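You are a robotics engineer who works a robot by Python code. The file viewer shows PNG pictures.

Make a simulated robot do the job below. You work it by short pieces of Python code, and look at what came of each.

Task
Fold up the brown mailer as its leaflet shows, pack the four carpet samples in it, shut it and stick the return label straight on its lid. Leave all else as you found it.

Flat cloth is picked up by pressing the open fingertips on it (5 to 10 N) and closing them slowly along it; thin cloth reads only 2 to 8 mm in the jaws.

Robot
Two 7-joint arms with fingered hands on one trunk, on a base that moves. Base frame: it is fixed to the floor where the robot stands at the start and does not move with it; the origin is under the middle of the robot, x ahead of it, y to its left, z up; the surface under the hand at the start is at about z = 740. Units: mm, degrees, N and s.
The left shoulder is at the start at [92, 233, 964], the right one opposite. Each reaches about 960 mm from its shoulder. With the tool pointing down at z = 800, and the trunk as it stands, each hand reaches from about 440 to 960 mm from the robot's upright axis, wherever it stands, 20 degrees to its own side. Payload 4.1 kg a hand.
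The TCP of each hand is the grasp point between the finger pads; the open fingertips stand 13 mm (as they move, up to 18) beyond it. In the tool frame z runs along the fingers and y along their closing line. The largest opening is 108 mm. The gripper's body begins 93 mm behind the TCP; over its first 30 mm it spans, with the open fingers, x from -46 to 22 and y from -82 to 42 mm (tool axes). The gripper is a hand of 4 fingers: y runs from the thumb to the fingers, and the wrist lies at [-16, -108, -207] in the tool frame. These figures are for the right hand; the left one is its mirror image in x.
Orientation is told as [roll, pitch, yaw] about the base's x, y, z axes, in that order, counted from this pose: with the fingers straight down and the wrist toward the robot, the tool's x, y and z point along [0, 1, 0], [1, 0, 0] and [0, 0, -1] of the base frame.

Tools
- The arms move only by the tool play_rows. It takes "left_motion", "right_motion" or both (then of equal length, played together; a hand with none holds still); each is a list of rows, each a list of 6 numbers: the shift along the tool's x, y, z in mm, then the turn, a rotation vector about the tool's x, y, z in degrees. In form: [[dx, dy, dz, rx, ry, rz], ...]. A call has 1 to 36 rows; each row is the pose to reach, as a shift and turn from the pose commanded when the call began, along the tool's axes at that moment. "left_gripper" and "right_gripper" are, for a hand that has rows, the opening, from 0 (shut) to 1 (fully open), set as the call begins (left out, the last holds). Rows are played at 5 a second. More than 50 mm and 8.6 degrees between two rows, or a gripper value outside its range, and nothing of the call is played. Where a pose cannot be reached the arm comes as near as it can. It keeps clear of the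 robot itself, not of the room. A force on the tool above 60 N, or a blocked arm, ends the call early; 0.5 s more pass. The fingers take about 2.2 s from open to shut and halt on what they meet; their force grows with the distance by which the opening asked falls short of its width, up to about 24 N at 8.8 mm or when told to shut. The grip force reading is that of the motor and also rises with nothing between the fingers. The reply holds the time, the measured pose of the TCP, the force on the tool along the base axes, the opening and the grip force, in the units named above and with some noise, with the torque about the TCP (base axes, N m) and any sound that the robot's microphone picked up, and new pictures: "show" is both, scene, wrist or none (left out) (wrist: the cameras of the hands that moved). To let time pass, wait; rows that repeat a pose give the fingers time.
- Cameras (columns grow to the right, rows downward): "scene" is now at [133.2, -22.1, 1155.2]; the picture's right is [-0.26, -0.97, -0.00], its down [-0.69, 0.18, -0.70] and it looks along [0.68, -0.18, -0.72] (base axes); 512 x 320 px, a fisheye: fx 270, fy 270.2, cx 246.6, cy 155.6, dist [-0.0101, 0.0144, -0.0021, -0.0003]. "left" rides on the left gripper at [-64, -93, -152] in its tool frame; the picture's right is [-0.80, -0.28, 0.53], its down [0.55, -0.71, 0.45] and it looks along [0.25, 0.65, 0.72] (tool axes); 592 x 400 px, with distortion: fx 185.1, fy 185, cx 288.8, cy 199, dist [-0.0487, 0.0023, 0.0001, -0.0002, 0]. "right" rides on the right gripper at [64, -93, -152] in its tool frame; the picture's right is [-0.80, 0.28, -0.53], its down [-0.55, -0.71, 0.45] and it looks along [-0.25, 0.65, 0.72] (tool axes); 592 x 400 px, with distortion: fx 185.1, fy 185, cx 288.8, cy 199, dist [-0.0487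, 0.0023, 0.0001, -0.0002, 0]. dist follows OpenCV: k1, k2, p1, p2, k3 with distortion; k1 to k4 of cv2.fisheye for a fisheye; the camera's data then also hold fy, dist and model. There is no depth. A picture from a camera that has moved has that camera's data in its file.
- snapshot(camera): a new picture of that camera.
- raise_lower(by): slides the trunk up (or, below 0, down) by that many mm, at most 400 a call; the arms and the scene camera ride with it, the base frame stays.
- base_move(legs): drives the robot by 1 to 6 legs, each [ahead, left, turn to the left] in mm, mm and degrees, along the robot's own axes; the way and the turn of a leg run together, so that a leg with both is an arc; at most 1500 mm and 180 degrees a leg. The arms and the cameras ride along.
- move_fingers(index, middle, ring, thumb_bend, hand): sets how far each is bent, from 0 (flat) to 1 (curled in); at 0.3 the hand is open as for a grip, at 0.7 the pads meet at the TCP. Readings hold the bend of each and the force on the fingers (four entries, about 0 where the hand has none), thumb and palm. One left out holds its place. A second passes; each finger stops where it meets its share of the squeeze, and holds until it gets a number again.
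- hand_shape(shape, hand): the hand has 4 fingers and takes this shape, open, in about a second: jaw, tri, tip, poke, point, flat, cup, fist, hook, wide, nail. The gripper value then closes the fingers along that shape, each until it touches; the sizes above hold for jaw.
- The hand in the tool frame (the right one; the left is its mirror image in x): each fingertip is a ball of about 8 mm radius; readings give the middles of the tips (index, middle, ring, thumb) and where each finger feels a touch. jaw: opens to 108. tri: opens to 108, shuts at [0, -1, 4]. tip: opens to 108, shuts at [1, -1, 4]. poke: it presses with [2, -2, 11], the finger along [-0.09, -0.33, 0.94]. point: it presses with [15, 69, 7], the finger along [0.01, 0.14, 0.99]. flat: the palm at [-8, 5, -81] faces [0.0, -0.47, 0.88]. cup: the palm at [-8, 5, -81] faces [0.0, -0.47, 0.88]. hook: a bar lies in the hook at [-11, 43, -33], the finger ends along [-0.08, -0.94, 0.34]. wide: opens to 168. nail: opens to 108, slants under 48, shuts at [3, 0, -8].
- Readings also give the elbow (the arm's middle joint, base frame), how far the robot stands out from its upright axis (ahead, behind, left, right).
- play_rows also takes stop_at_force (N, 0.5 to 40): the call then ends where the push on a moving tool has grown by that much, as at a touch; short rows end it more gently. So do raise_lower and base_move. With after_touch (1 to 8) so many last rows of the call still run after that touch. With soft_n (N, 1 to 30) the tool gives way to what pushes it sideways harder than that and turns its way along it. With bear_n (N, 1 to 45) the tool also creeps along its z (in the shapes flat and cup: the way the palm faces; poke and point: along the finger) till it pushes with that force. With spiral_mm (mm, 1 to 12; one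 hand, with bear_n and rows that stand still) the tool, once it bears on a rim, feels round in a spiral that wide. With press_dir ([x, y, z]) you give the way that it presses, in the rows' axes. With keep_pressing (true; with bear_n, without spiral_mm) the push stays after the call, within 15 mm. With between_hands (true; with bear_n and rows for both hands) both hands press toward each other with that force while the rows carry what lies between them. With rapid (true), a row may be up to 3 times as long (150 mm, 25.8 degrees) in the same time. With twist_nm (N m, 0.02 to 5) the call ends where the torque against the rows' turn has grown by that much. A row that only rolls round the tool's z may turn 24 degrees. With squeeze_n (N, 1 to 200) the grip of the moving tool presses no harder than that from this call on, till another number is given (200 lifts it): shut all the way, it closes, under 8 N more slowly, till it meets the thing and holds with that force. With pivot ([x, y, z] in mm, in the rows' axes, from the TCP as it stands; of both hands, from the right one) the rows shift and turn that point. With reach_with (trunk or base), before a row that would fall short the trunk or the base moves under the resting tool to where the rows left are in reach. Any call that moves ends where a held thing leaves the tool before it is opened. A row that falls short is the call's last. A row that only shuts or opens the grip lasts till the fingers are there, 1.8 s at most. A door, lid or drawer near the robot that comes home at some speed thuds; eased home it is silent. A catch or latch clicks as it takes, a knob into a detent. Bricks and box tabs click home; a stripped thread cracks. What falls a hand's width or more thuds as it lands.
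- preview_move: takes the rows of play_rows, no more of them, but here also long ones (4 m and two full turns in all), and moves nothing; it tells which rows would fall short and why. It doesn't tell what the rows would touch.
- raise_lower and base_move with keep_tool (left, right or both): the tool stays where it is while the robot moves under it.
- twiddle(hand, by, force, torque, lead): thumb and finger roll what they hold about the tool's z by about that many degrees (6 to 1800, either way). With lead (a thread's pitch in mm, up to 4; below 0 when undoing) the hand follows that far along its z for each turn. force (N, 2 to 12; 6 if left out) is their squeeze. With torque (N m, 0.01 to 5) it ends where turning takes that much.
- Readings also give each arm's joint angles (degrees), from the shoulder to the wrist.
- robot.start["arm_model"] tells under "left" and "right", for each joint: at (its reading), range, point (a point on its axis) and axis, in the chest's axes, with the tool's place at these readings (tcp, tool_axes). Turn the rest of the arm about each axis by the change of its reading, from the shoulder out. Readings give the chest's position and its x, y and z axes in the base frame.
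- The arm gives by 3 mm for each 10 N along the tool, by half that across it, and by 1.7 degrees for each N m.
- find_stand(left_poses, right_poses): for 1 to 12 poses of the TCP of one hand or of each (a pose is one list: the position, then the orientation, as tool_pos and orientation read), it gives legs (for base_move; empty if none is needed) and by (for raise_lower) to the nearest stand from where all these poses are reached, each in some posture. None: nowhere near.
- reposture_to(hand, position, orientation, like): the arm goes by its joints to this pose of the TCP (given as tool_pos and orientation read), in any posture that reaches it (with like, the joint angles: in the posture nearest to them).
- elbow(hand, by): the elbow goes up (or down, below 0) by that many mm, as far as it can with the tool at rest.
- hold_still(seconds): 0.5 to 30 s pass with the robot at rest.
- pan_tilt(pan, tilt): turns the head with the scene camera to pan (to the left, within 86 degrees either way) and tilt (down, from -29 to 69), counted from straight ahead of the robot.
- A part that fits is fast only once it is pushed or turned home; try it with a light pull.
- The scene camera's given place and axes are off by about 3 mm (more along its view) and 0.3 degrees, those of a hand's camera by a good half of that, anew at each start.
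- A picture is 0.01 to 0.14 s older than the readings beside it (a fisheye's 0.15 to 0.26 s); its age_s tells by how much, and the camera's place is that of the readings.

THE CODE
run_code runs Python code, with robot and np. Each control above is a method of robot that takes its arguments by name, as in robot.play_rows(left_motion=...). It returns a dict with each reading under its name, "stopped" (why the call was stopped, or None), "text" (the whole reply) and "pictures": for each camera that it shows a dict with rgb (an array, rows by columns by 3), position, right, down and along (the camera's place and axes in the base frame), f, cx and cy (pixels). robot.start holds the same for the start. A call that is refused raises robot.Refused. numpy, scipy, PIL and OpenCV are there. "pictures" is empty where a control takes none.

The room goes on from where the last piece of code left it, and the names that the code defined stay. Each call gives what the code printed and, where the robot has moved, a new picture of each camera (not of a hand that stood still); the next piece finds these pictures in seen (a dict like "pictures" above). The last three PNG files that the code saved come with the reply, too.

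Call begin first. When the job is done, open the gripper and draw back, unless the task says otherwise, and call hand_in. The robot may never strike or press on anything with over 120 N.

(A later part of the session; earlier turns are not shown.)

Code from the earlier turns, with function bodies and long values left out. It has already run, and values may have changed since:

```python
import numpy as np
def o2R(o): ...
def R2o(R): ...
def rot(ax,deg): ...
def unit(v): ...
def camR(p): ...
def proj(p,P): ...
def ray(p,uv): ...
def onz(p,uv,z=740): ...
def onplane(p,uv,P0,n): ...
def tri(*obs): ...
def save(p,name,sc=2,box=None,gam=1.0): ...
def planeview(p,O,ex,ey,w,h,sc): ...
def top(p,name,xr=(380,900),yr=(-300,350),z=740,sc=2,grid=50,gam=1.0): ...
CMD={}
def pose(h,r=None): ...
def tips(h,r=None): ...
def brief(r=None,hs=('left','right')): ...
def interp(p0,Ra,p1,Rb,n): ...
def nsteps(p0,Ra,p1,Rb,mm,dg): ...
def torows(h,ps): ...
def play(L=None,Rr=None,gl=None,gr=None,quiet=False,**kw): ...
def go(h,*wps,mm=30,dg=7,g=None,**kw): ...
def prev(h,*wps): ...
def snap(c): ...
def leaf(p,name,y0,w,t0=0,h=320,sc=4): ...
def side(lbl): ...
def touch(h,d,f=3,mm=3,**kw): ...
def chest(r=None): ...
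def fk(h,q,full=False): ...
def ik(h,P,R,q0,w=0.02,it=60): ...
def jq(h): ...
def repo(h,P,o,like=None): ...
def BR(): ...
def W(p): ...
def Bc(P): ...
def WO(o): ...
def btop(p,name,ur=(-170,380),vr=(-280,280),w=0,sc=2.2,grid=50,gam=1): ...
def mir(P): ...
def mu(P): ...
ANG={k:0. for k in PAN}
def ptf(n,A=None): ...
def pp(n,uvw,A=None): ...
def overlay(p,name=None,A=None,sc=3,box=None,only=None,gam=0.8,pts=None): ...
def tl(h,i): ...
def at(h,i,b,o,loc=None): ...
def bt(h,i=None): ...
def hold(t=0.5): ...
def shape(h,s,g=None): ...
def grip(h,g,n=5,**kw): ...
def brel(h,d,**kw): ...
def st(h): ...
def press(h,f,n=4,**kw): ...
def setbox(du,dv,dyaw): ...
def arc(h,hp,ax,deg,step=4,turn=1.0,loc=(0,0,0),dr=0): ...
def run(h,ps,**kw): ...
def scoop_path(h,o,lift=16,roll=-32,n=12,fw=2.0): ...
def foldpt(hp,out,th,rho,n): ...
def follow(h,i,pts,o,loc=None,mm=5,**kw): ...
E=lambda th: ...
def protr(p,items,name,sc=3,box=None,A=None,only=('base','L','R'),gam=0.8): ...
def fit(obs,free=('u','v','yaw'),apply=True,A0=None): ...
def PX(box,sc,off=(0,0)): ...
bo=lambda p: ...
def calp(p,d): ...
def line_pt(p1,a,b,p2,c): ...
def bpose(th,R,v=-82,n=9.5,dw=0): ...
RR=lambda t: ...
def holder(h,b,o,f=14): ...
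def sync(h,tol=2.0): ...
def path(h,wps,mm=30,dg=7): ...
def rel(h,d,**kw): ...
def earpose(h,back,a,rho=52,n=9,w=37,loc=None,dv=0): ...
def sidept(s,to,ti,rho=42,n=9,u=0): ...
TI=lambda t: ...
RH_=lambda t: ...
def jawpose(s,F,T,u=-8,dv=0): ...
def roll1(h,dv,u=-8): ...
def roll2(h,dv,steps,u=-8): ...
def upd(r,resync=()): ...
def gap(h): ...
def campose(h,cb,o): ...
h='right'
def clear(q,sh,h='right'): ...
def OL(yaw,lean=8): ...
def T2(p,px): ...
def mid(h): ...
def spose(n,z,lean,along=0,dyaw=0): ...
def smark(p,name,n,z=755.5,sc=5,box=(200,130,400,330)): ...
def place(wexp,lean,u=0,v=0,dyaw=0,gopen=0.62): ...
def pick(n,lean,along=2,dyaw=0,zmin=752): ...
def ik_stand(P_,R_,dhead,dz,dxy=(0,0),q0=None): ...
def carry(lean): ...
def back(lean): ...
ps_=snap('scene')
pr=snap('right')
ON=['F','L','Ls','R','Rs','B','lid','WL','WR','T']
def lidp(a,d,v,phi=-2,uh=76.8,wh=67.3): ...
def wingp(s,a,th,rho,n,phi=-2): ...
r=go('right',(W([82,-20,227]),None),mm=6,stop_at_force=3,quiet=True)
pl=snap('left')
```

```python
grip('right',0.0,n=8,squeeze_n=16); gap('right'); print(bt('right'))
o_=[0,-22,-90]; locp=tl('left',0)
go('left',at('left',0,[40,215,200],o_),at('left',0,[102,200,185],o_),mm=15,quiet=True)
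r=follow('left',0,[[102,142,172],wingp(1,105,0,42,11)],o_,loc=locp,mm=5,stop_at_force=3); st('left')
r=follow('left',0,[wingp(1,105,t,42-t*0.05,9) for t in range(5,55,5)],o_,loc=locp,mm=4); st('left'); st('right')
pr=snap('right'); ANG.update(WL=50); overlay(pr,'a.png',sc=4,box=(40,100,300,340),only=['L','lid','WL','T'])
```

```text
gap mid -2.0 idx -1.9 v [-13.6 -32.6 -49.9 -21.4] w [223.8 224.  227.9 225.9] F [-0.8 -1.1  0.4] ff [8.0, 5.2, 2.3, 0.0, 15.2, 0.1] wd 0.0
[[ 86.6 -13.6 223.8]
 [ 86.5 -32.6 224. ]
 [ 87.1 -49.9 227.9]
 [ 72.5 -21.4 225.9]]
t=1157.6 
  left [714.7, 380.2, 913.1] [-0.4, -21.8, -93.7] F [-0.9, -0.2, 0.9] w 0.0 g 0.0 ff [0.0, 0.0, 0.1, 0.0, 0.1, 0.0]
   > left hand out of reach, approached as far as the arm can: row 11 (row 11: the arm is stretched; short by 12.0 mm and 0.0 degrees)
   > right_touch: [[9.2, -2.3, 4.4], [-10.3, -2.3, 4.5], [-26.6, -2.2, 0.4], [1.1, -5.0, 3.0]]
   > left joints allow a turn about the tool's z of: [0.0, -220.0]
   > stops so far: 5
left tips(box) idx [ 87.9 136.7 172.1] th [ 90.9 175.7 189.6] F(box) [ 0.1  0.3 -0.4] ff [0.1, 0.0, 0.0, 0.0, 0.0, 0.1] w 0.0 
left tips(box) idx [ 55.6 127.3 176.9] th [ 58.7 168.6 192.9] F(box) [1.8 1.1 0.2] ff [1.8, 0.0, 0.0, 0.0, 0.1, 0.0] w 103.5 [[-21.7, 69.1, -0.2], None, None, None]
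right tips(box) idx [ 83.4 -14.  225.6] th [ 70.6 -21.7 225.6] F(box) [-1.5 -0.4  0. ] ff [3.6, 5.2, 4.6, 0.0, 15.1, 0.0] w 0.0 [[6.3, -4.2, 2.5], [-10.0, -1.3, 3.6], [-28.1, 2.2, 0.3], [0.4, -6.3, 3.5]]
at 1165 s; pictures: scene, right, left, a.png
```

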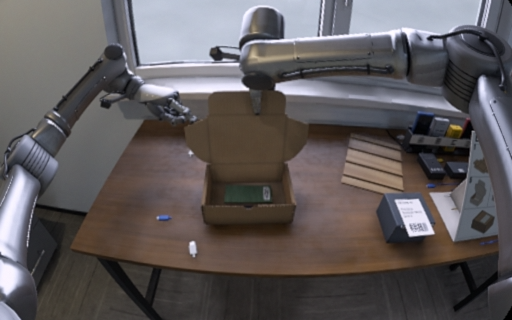

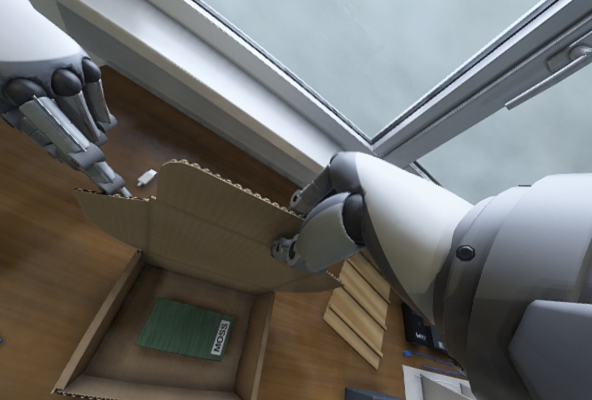

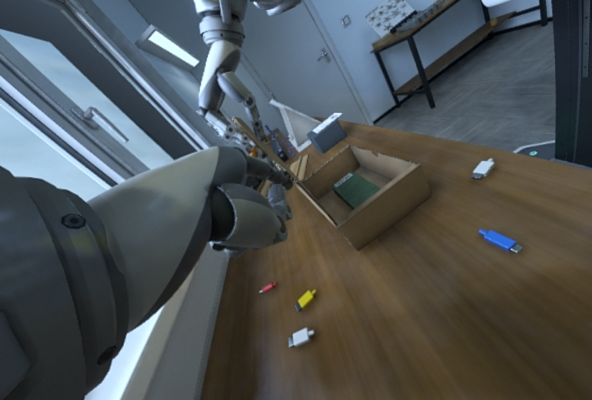

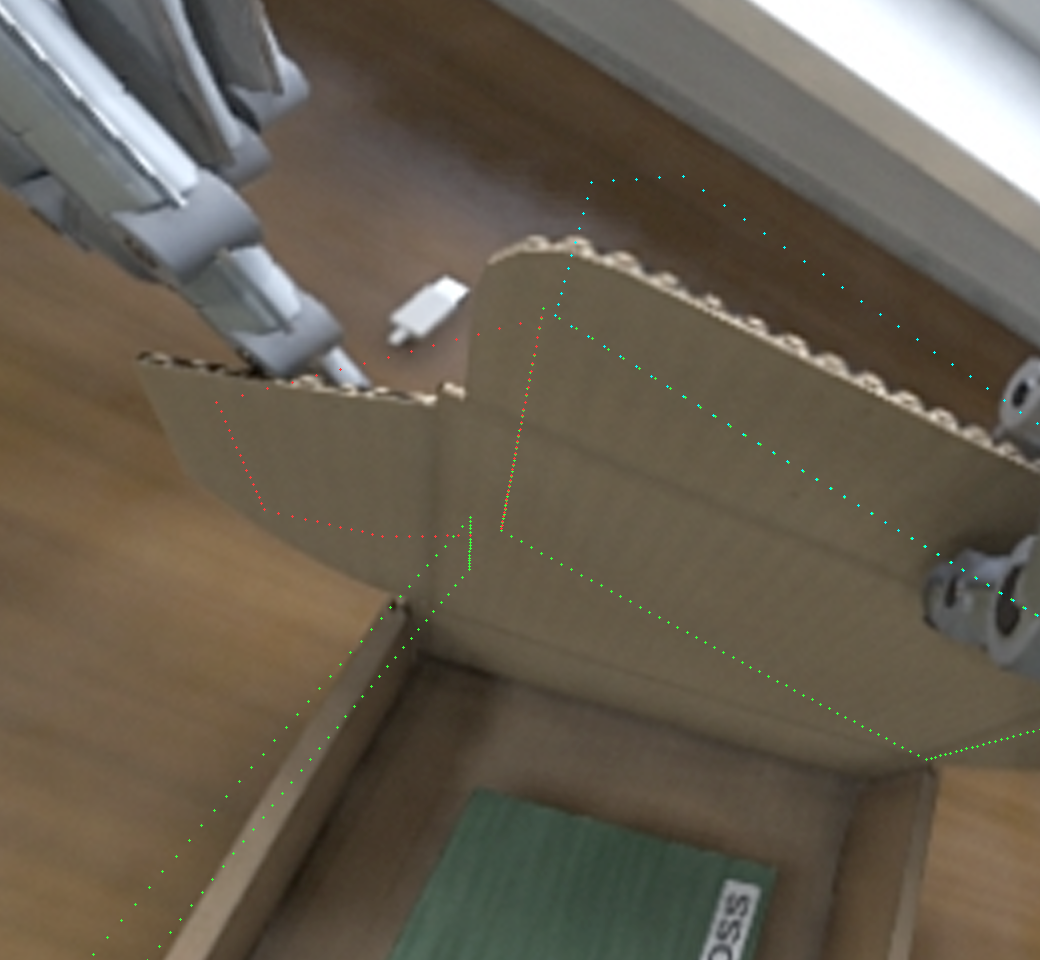

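```python
r=follow('left',0,[wingp(1,105,20,42,9),[88,142,174]],o_,loc=locp,mm=5); st('left'); st('right')
grip('right',0.0,n=5,squeeze_n=200); st('right')
for k in range(6):
    r=brel('right',[0,0,-1.5],mm=1,quiet=True); F=np.array(r['right_force'])@BR(); print(F,bt('right',3))
    if F[2]>7: break
hold(); pr=snap('right'); pl=snap('left'); ANG.update(WL=0)
overlay(pr,'a.png',sc=3,box=(20,100,360,400),only=ON); overlay(pl,'b.png',sc=4,box=(230,90,460,290),only=ON)
```

```text
left tips(box) idx [ 87.  139.1 179.7] th [ 89.9 181.9 194.1] F(box) [ 0.1  0.3 -0.4] ff [0.0, 0.0, 0.1, 0.1, 0.0, 0.1] w 103.5 
right tips(box) idx [ 85.7 -14.1 224.3] th [ 71.1 -20.6 226.7] F(box) [-0.2 -0.2  0.2] ff [5.6, 5.2, 1.7, 0.0, 12.5, 0.0] w 0.0 [[8.1, -2.1, 3.5], [-9.7, -2.6, 3.8], [-28.9, -0.4, -1.2], [1.3, -4.7, 2.2]]
right tips(box) idx [ 84.9 -10.4 224.9] th [ 72.9 -20.1 227.3] F(box) [ 0.1  0.8 -0.4] ff [14.2, 7.8, 2.4, 0.0, 24.5, 0.1] w 0.0 [[11.4, -2.0, 2.8], [-8.0, -2.0, 3.3], [-27.4, -1.5, -1.0], [1.1, -4.8, 2.9]]
[-1.   0.5  1.8] [ 73.  -19.9 226.6]
[-0.4  1.4  3.9] [ 71.7 -19.6 226. ]
[ 0.  -1.9  5.8] [ 73.2 -19.1 223.9]
[ 0.8 -3.   7.8] [ 75.5 -20.2 224.4]
at 1172 s; pictures: scene, left, a.png, b.png
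```

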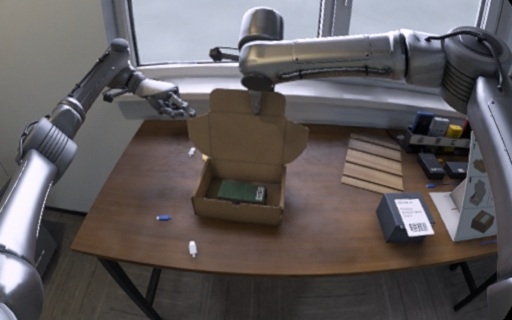

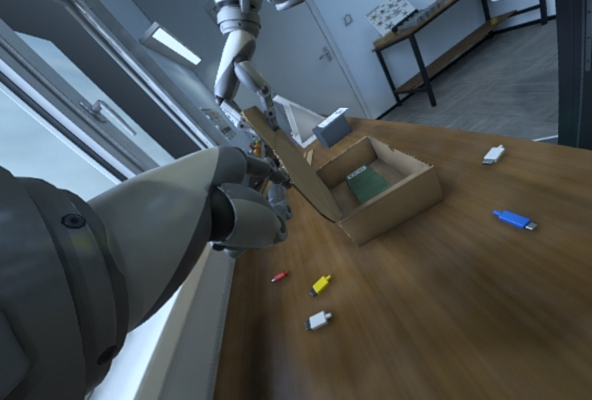

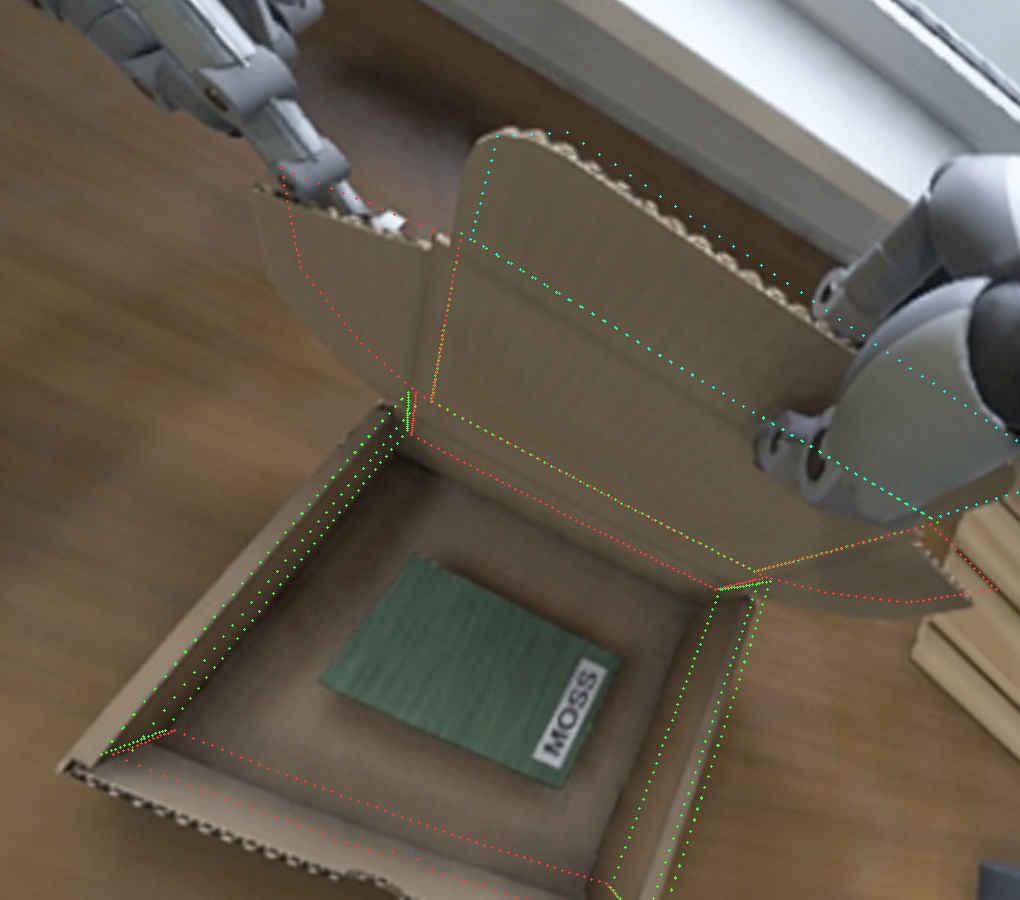

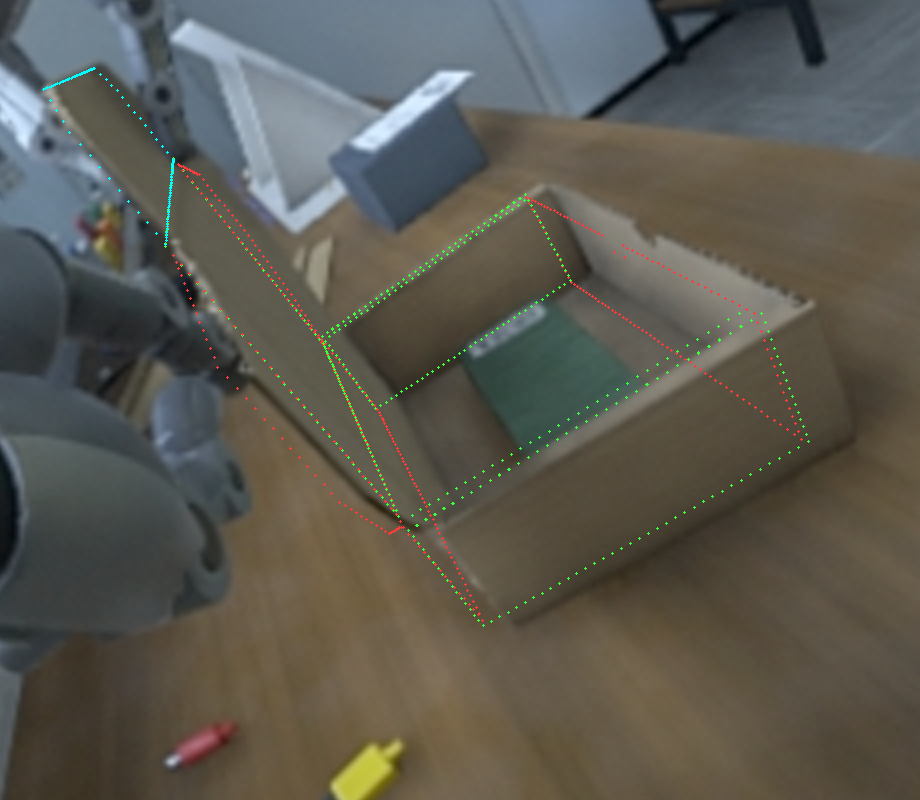

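```python
a=PX((20,100,360,400),3); b=PX((230,90,460,290),4)
obs=[(pl,b(855,438),'L',(-75.5,107)),(pl,b(812,302),'L',(-75.5,175)),(pl,b(518,625),'L',(75.5,107)),(pl,b(543,185),'F',(-142,-104)),
(pr,a(60,768),'L',(-75.5,175)),(pr,a(385,402),'L',(75.5,175)),(pr,a(430,243),'lid',(285,96)),(pr,a(755,590),'B',(142.5,-104))]
fit(obs,free=('u','v','yaw','lid'))
print(bt('right'))
overlay(pr,'a.png',sc=3,box=(20,100,360,400),only=ON); overlay(pl,'b.png',sc=4,box=(230,90,460,290),only=ON)
```

```text
{'u': -10.7, 'v': 6.7, 'yaw': -0.2, 'lid': -1.9} res mm [3.3 3.  3.8 2.9 3.5 2.4 1.1 2.8]
{'O': array([591.8, 127.7, 743. ]), 'yaw': np.float64(-3.626487378250199)}
[[ 98.7 -20.4 223.1]
 [ 99.1 -37.7 222.4]
 [100.5 -55.3 226.4]
 [ 86.3 -26.6 224.4]]
at 1172 s; pictures: a.png, b.png
```

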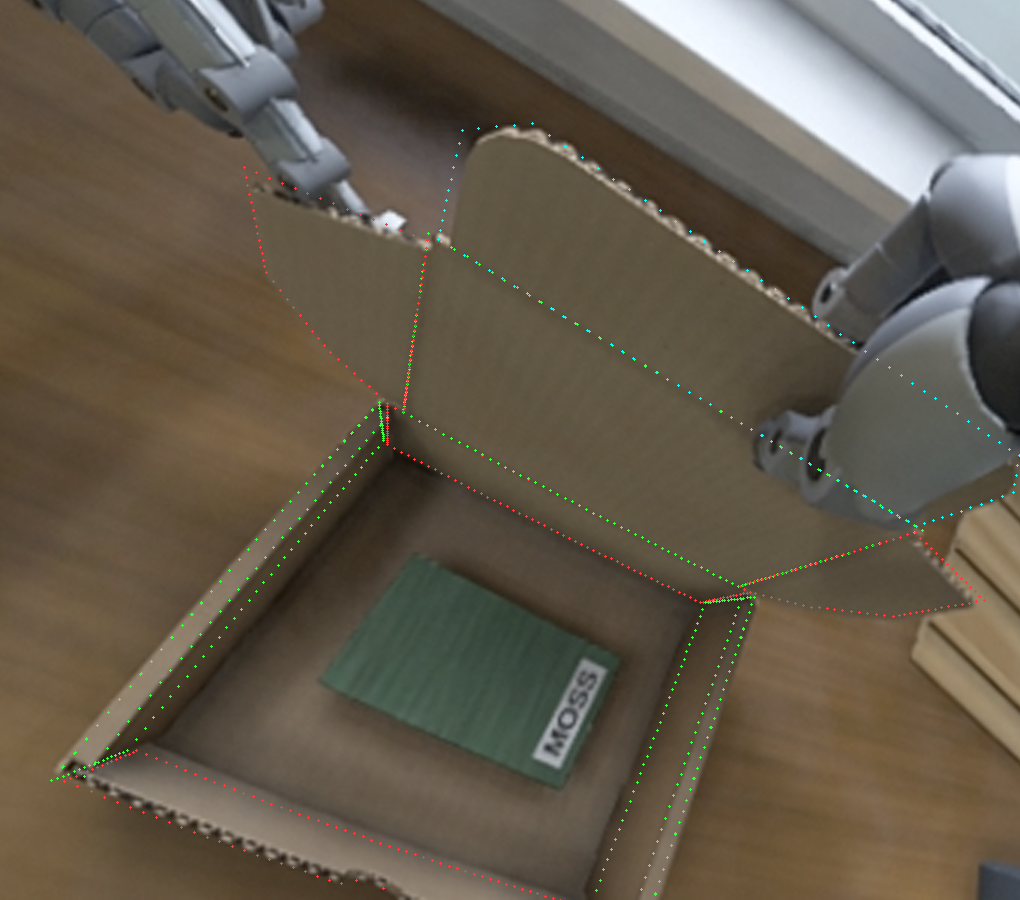

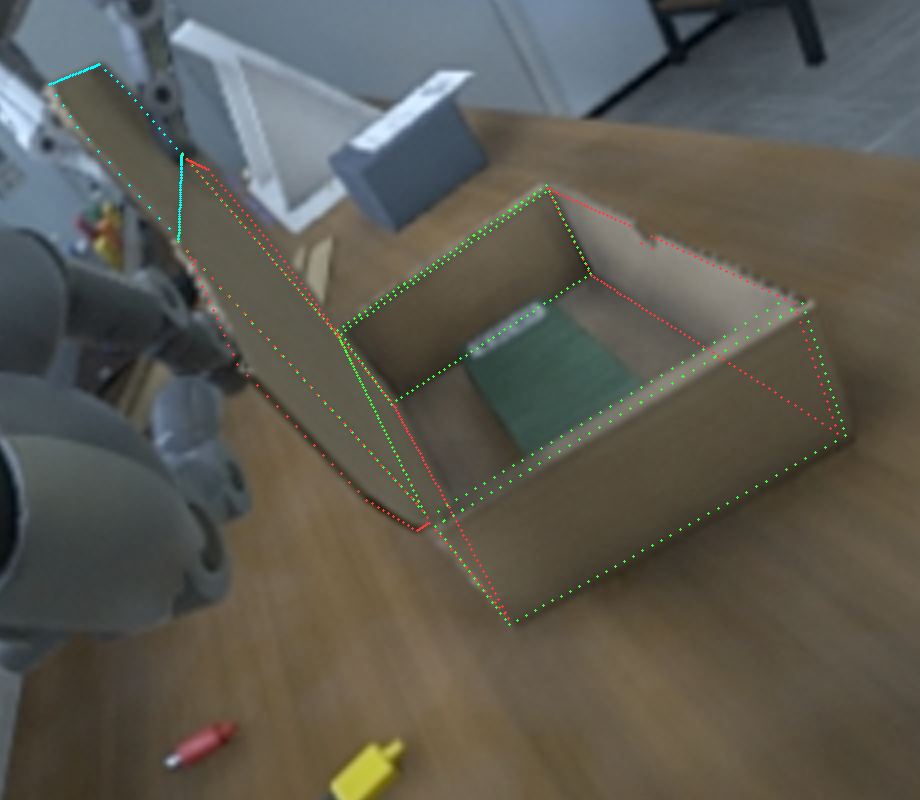

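```python
ANG['lid']=-3.3; PH=-5.3; locp=tl('left',0)
r=follow('left',0,[wingp(1,105,t,42-t*0.04,9,PH) for t in range(0,55,5)],o_,loc=locp,mm=4); st('left'); st('right')
pr=snap('right'); ANG.update(WL=50); overlay(pr,'a.png',sc=3,box=(20,100,360,400),only=ON)
```

```text
left tips(box) idx [ 62.4 127.3 173.5] th [ 66.5 170.7 187.7] F(box) [ 1.6  2.4 -0.8] ff [2.0, 0.0, 0.0, 0.0, 0.0, 0.1] w 0.1 [[-21.4, 73.4, -2.3], None, None, None]
right tips(box) idx [ 95.7 -17.3 222.6] th [ 83.6 -25.5 221.8] F(box) [-1.   2.5  7.8] ff [11.5, 8.2, 4.2, 0.0, 25.8, 0.1] w 0.0 [[7.2, -5.9, 1.3], [-11.1, -1.7, 2.7], [-28.1, -0.1, -0.6], [1.2, -6.8, 3.1]]
at 1176 s; pictures: scene, left, a.png
```

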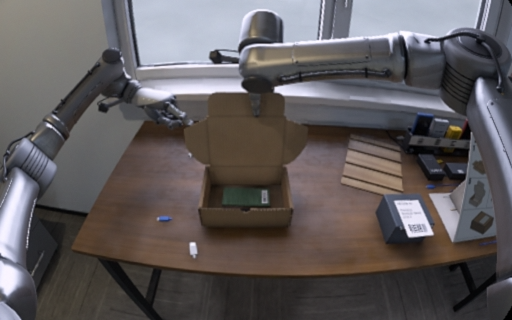

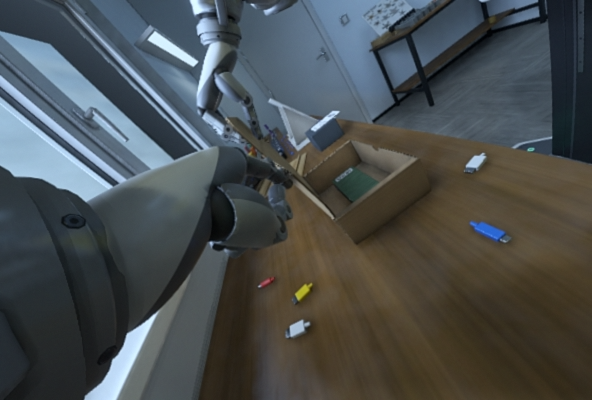

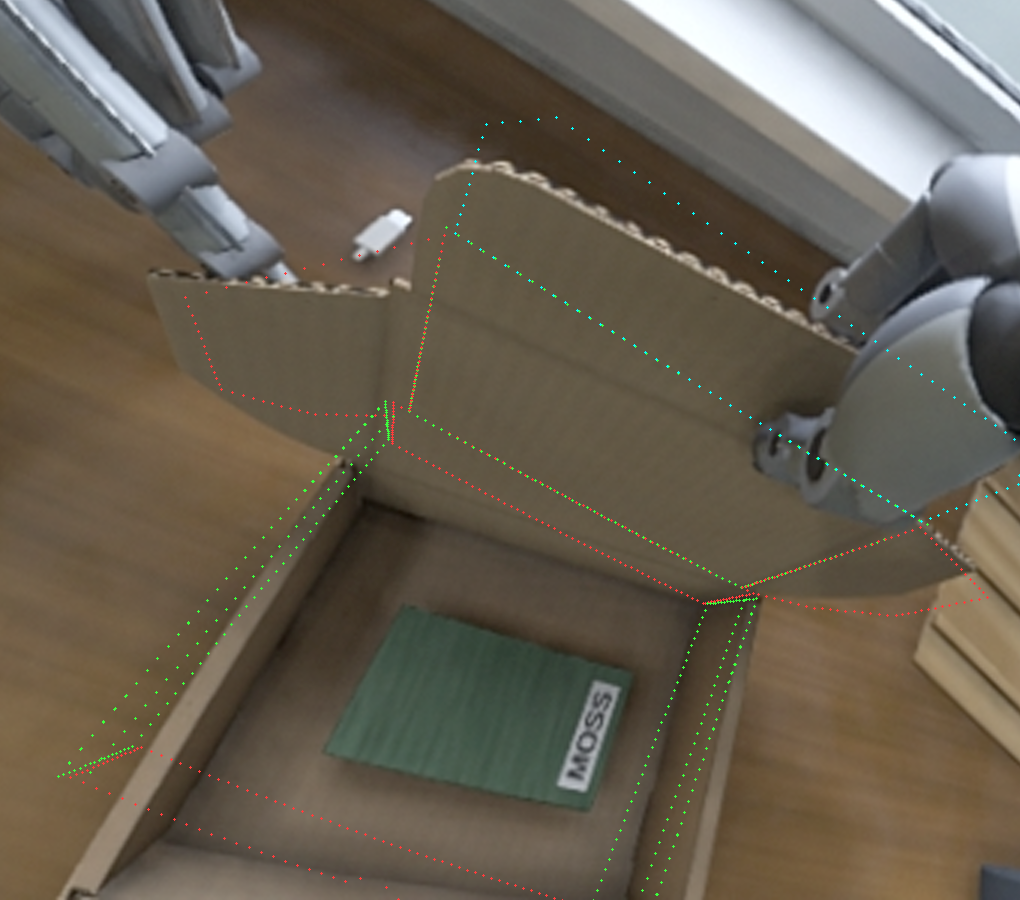

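```python
brel('right',[-4,0,3.5],mm=1,quiet=True); st('right')
pts=[wingp(1,105,t,38,9,PH)+[-13,0,0] for t in (45,55,65,75)]
r=follow('left',0,pts,o_,loc=locp,mm=3); st('left'); st('right')
pr=snap('right'); ANG.update(WL=75); overlay(pr,'a.png',sc=3,box=(20,100,360,400),only=ON)
```

```text
right tips(box) idx [ 90.7 -18.8 223.9] th [ 76.9 -27.6 223.4] F(box) [-0.5  0.9  2.6] ff [11.8, 8.2, 3.2, 0.1, 24.2, 0.1] w 0.0 [[7.2, -4.6, 2.3], [-12.3, -3.4, 2.8], [-27.3, -1.3, 0.5], [0.7, -6.9, 2.7]]
left tips(box) idx [ 42.8 117.  172. ] th [ 45.4 159.1 187.6] F(box) [ 1.7  2.3 -0.9] ff [2.6, 0.0, 0.0, 0.0, 0.1, 0.0] w 0.1 [[-19.6, 73.9, -2.6], None, None, None]
right tips(box) idx [ 88.6 -17.8 224. ] th [ 77.1 -27.1 222.4] F(box) [-2.1 -1.2  2.1] ff [8.9, 7.3, 6.8, 0.0, 25.7, 0.0] w 0.0 [[7.3, -6.0, 1.3], [-9.4, -1.6, 3.0], [-27.6, 2.9, 1.7], [1.7, -8.9, 3.8]]
at 1180 s; pictures: scene, right, left, a.png
```

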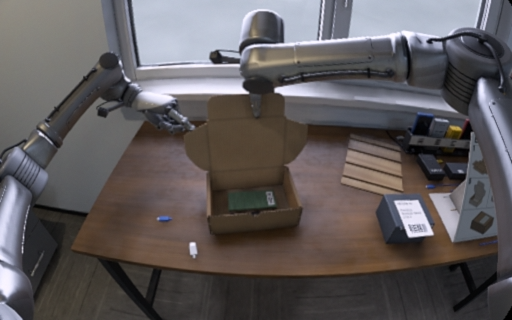

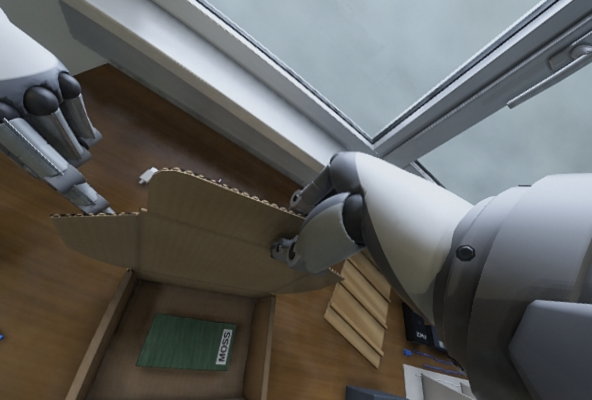

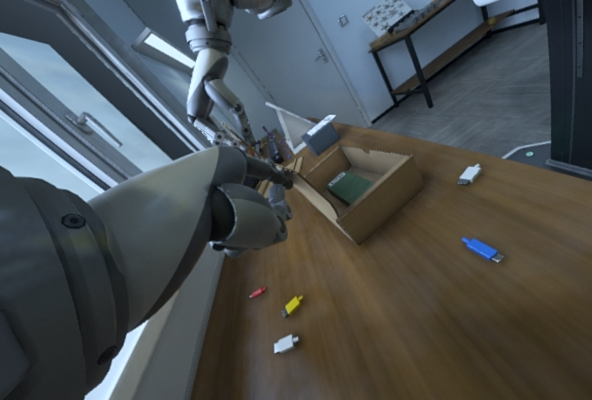

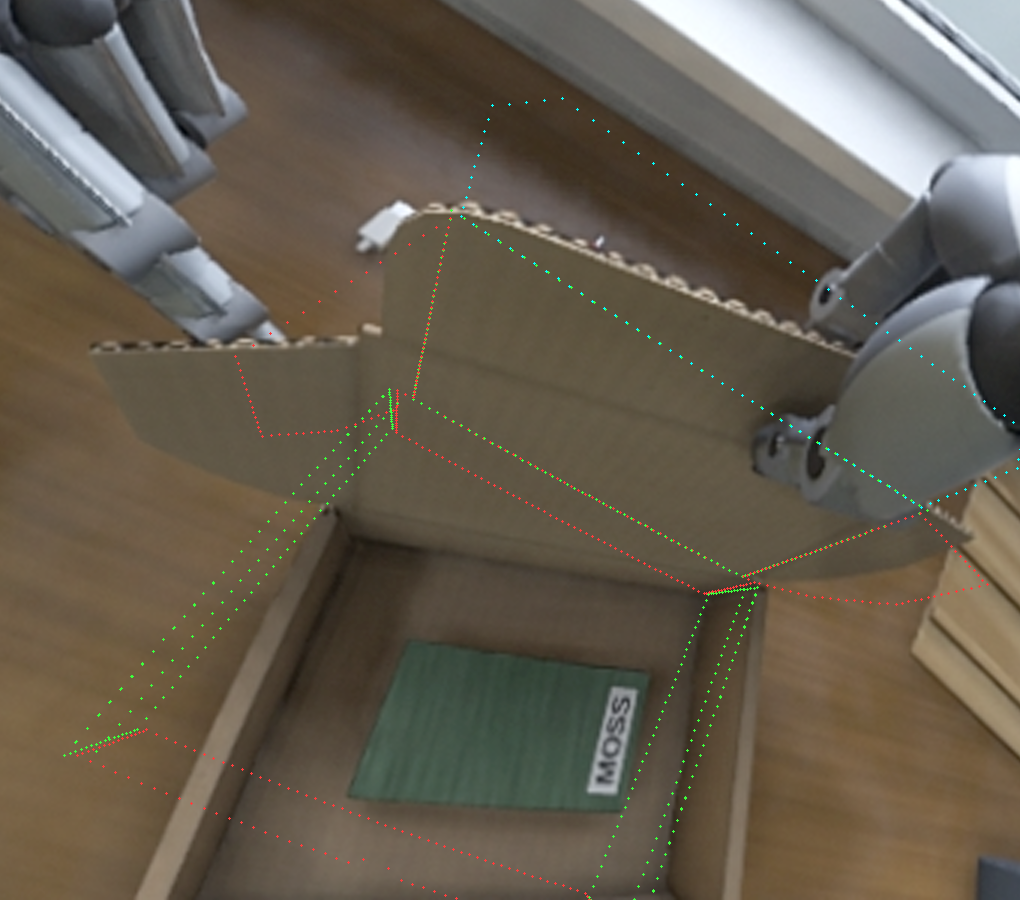

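```python
r=follow('left',0,[[62,130,173],[88,142,174],[95,200,190],[0,260,200]],o_,loc=locp,mm=7); st('right')
go('right',(W([82,-27,228.5]),WO([0,0,-2])),mm=2,quiet=True); st('right')
grip('right',0.3,n=6); brel('right',[0,0,32],mm=5,quiet=True); st('right')
hold(); pr=snap('right'); pl=snap('left'); ps_=snap('scene'); ANG.update(WL=10,lid=0)
overlay(pr,'a.png',sc=3,box=(20,100,360,400),only=ON); overlay(pl,'b.png',sc=4,box=(200,60,440,290),only=ON)
```

```text
t=1184.5 
  left [718.5, 373.3, 904.2] [0.1, -21.9, -93.6] F [0.5, -0.4, 0.4] w 0.1 g 0.0 ff [0.0, 0.0, 0.0, 0.0, 0.0, 0.0]
   > left hand out of reach, approached as far as the arm can: row 17 (row 17: the arm is stretched; short by 5.0 mm and 0.0 degrees)
   > right_touch: [[6.8, -4.0, 2.5], [-10.0, -3.3, 2.8], [-27.1, -2.2, 1.1], [0.8, -7.1, 2.7]]
   > left joints allow a turn about the tool's z of: [0.0, 0.0]
   > stops so far: 5
right tips(box) idx [ 92.1 -20.7 223.1] th [ 78.9 -28.6 223.2] F(box) [-0.5 -1.7  4.2] ff [13.2, 7.9, 1.7, 0.0, 23.1, 0.1] w 0.0 [[6.8, -4.0, 2.5], [-10.0, -3.3, 2.8], [-27.1, -2.2, 1.1], [0.8, -7.1, 2.7]]
right tips(box) idx [ 81.5 -19.3 225.1] th [ 69.1 -26.8 224.7] F(box) [0.6 0.6 0.1] ff [13.0, 6.7, 3.2, 0.0, 22.8, 0.0] w 0.0 [[6.5, -4.2, 4.2], [-8.8, -2.6, 3.5], [-28.1, -2.1, 0.0], [0.9, -7.5, 3.3]]
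right tips(box) idx [106.1 -18.1 255.1] th [ 57.7 -28.1 256.1] F(box) [-0.2  0.4 -0.5] ff [0.0, 0.1, 0.0, 0.0, 0.1, 0.0] w 32.5
at 1191 s; pictures: scene, right, left, a.png, b.png
```

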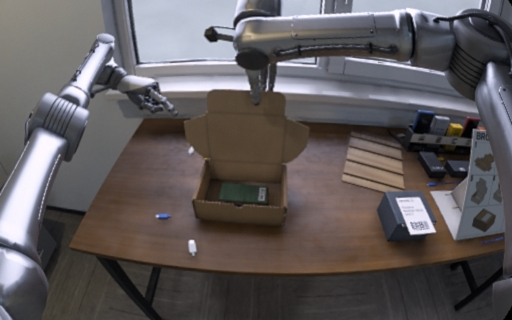

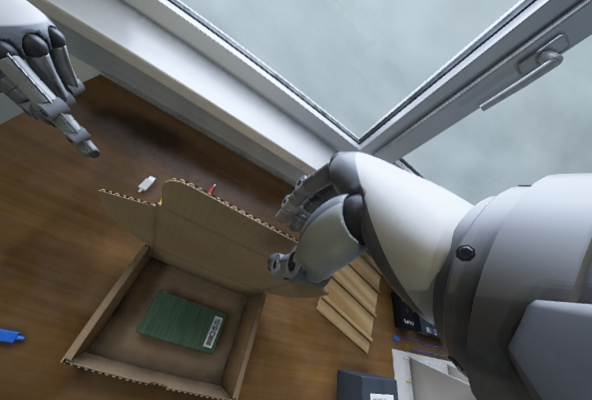

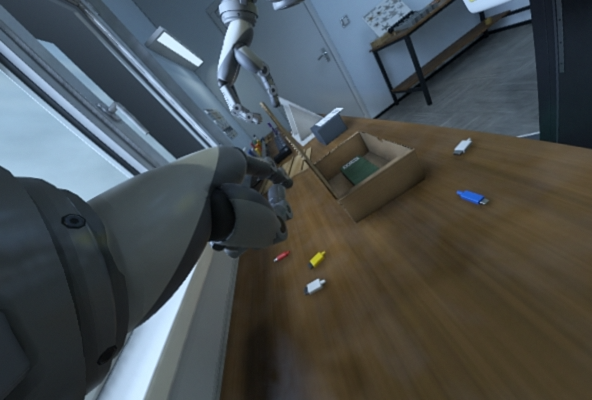

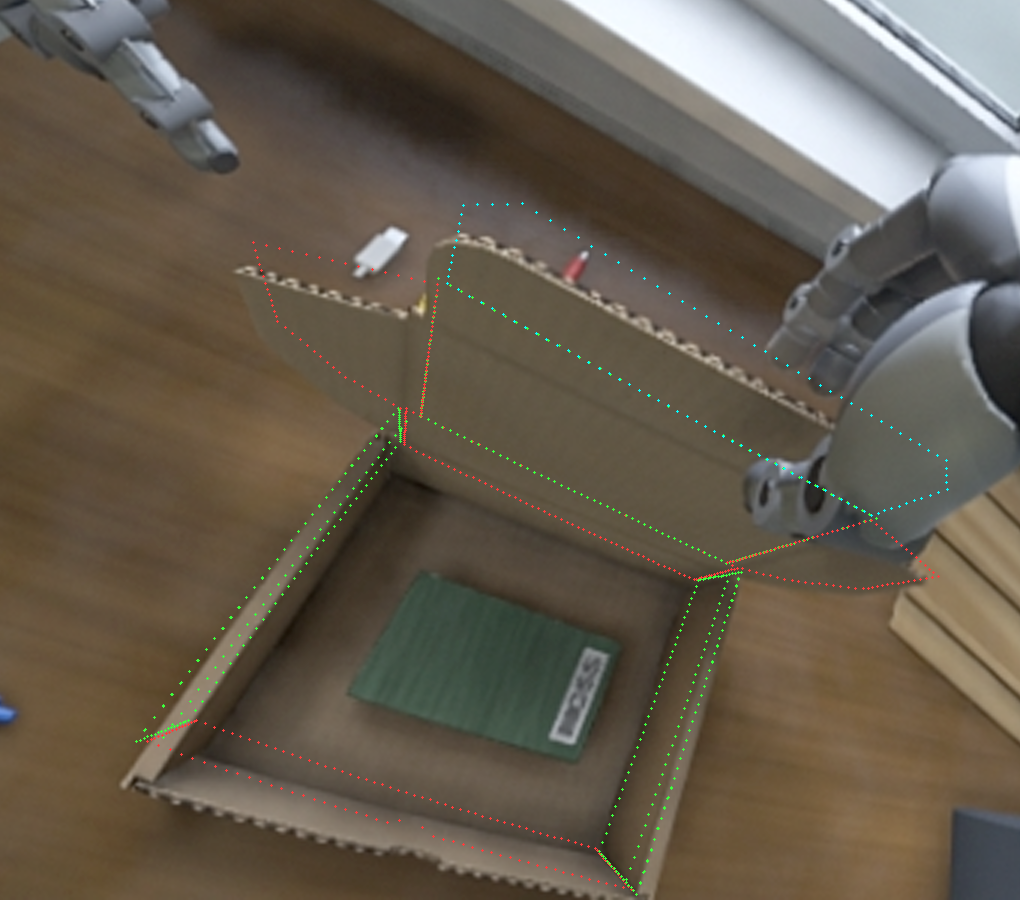

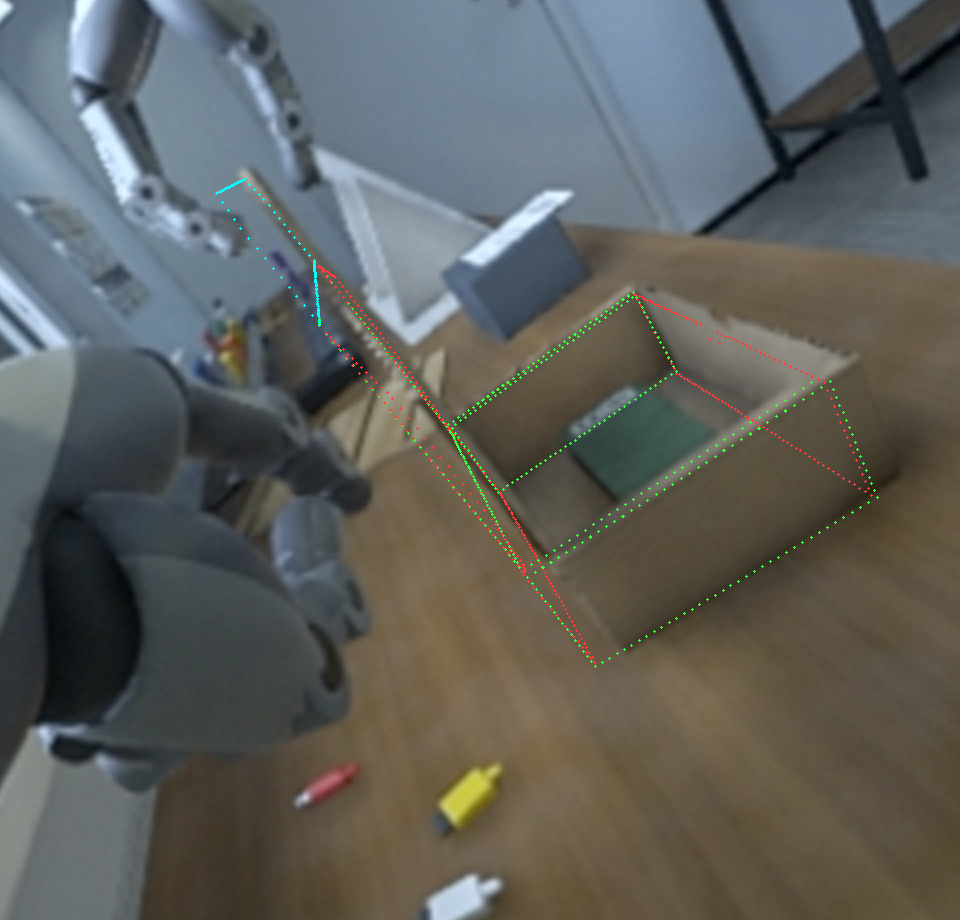

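```python
a=PX((20,100,360,400),3); b=PX((200,60,440,290),4)
obs=[(pl,b(902,470),'L',(-75.5,107)),(pl,b(858,355),'L',(-75.5,175)),(pl,b(628,652),'L',(75.5,107)),(pl,b(650,285),'F',(-142,-104)),
(pr,a(123,785),'L',(-75.5,175)),(pr,a(382,437),'L',(75.5,175)),(pr,a(410,315),'lid',(285,96)),(pr,a(738,590),'B',(142.5,-104)),(pr,a(238,270),'WL',(265,155))]
fit(obs,free=('u','v','yaw','lid','WL'))
CMD['left']=pose('left')
go('left',at('left',0,[60,215,195],o_),at('left',0,[-30,215,195],o_),mm=15,quiet=True)
go('left',(W([-40,200,140]),WO([0,0,-70])),mm=15,quiet=True); shape('left','poke')
def holder2(h,b,o,f=22,top=30):
    go(h,at(h,0,[b[0]-20,b[1],125],o),at(h,0,[b[0],b[1],100],o),mm=15,quiet=True)
    go(h,at(h,0,[b[0],b[1],top+16],o),mm=6,quiet=True,stop_at_force=4)
    touch(h,[0,0,-16],f=2.5,mm=2); press(h,f,n=6,keep_pressing=True); st(h)
holder2('left',[-8,35],[0,0,-70])
hold(); pr=snap('right'); overlay(pr,'a.png',sc=3,box=(20,100,360,400),only=ON)
```

```text
{'u': -14.0, 'v': -3.6, 'yaw': 1.0, 'lid': -0.6, 'WL': 4.9} res mm [1.3 0.5 4.2 3.1 3.1 0.5 1.8 2.6 2. ]
{'O': array([577.6, 125. , 743. ]), 'yaw': np.float64(-2.637652135715013)}
t=1204.4 STOP:stopped in row 5 (left hand): the force on the tool changed by as much as was asked; the commanded pose now lies on the row's line, as far along as the tool got
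  left [575.2, 162.1, 788.1] [0.4, 0.2, -72.3] F [0.5, 0.5, 1.2] w 0.1 g 0.0 ff [2.2, 0.0, 0.1, 0.1, 0.0, 0.0]
   > left_touch: [[-6.0, 3.8, 12.3], -, -, -]
   > left joints allow a turn about the tool's z of: [90.0, -90.0]
   > stops so far: 5
   > stopped in row 5 (left hand): the force on the tool changed by as much as was asked; the commanded pose now lies on the row's line, as far along as the tool got
left tips(box) idx [-7.6 39.  39.9] th [-12.   41.4  87.3] F(box) [ 0.2 -3.  21.9] ff [21.8, 0.1, 0.1, 0.0, 0.0, 0.0] w 0.1 [[-4.8, 2.9, 11.3], None, None, None]
at 1206 s; pictures: scene, left, a.png
```

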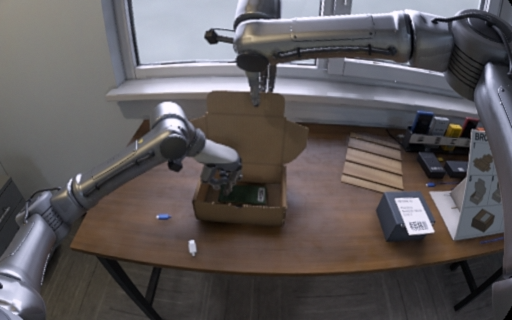

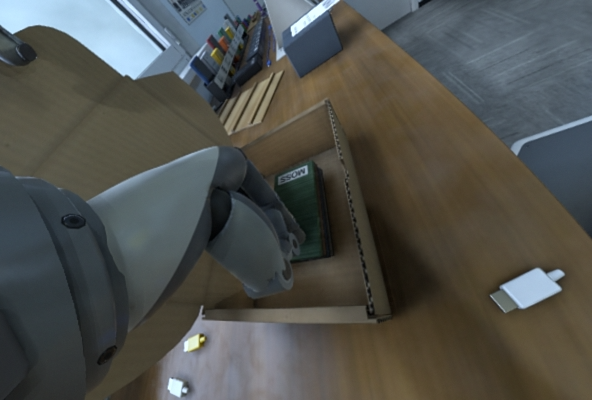

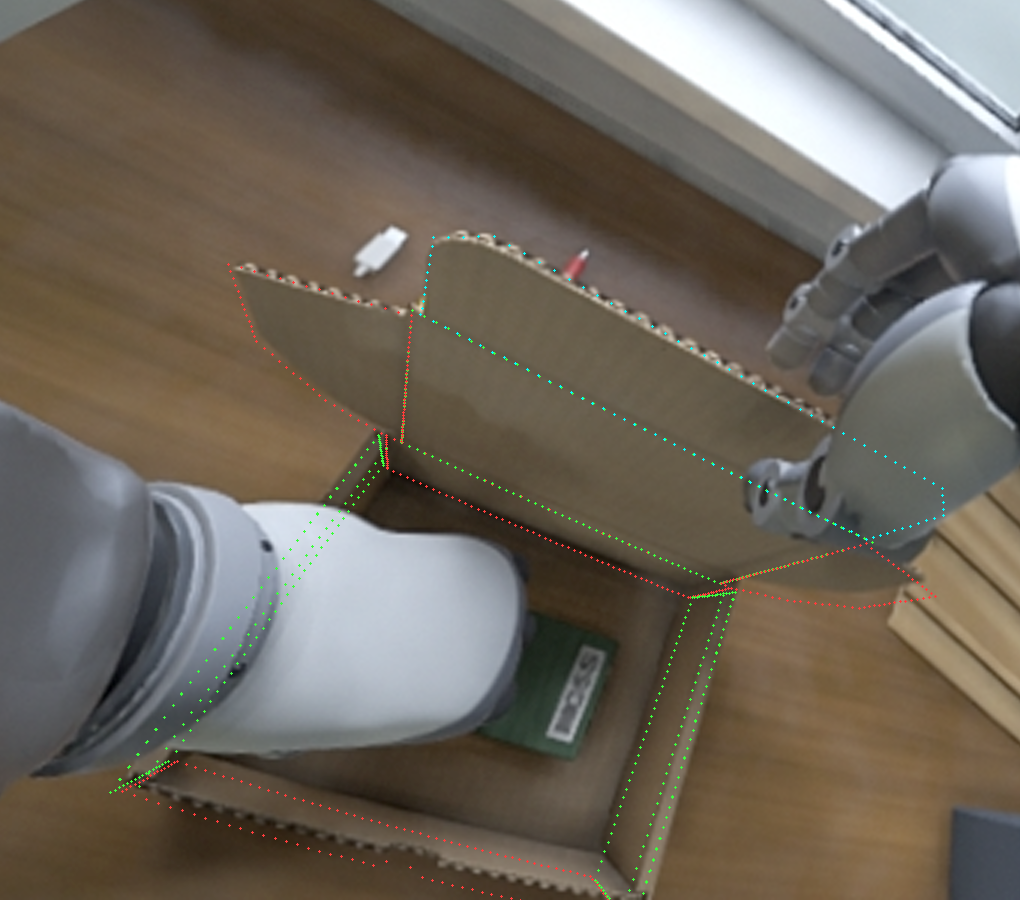

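```python
h='right'; ANG['WL']=5
CR=lidp(147,0,-45,-2.6)+[2,0,0]; print(CR)
def tuckpose(t,rho=42,du=0):
    p=CR+[du-rho*np.sin(np.radians(t-2.6)),0,rho*np.cos(np.radians(t-2.6))]
    pit=-(min(t,8)*1.0+0.76*t); R=WO([0,pit,0.5]); return W(p)-R@np.array([0,0,3.7]),R
q=jq(h)
for t in (0,25,50,75,100):
    q,e=ik(h,*tuckpose(t),q); f=fk(h,q,True); print(t,q,round(e,1),'elbow',f[2][3],'wrist',f[2][5])
go(h,tuckpose(0),mm=5,quiet=True); grip(h,0.0,n=8,squeeze_n=18); print(bt(h))
go(h,*[tuckpose(t,42,-t*0.15) for t in (4,8,14,20,28,36)],mm=4,dg=3,quiet=True); st(h); print(bt(h))
pl=snap('left'); ps_=snap('scene'); ANG.update(T=36,lid=1.5); overlay(pl,'a.png',sc=3,box=(0,0,400,260),only=ON)
```

```text
[ 85.5 -45.  214.1]
0 [108.7  39.5 -89.7  98.2  74.4 -73.3  87.9] 0.0 elbow [ 395.3 -240.6 1227.4] wrist [ 554.    63.7 1209.7]
25 [103.6  41.6 -94.4 117.   36.7 -83.6 111. ] 0.0 elbow [ 401.  -264.3 1196.2] wrist [ 452.4   67.7 1134.6]
50 [  99.9   38.  -103.   121.6   12.3  -97.   121.4] 0.0 elbow [ 413.9 -251.2 1163.5] wrist [ 402.9   69.6 1054.1]
75 [  96.5   31.5 -113.9  117.4   -8.3 -110.6  127.9] 0.0 elbow [ 427.  -221.  1124.5] wrist [383.8  70.4 960.9]
100 [  80.1   27.9 -108.4  102.5  -39.1 -113.   117.5] 0.0 elbow [ 424.2 -230.1 1010.7] wrist [398.   69.9 866.2]
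[[ 91.  -36.  256.7]
 [ 92.1 -54.5 255.7]
 [ 91.6 -72.  258.6]
 [ 78.4 -44.7 257.1]]
right tips(box) idx [ 59.3 -38.2 255.2] th [ 47.3 -44.7 248.6] F(box) [-0.7 -2.3 10.9] ff [4.8, 7.3, 7.0, 0.0, 17.2, 0.0] w 1.0 [[8.2, 0.1, 2.4], [-10.7, 0.1, 3.0], [-28.3, 0.6, -1.2], [1.2, -3.6, 4.2]]
[[ 59.3 -38.2 255.2]
 [ 60.2 -55.7 256.2]
 [ 58.6 -72.9 259.8]
 [ 47.3 -44.7 248.6]]
at 1216 s; pictures: scene, right, left, a.png
```

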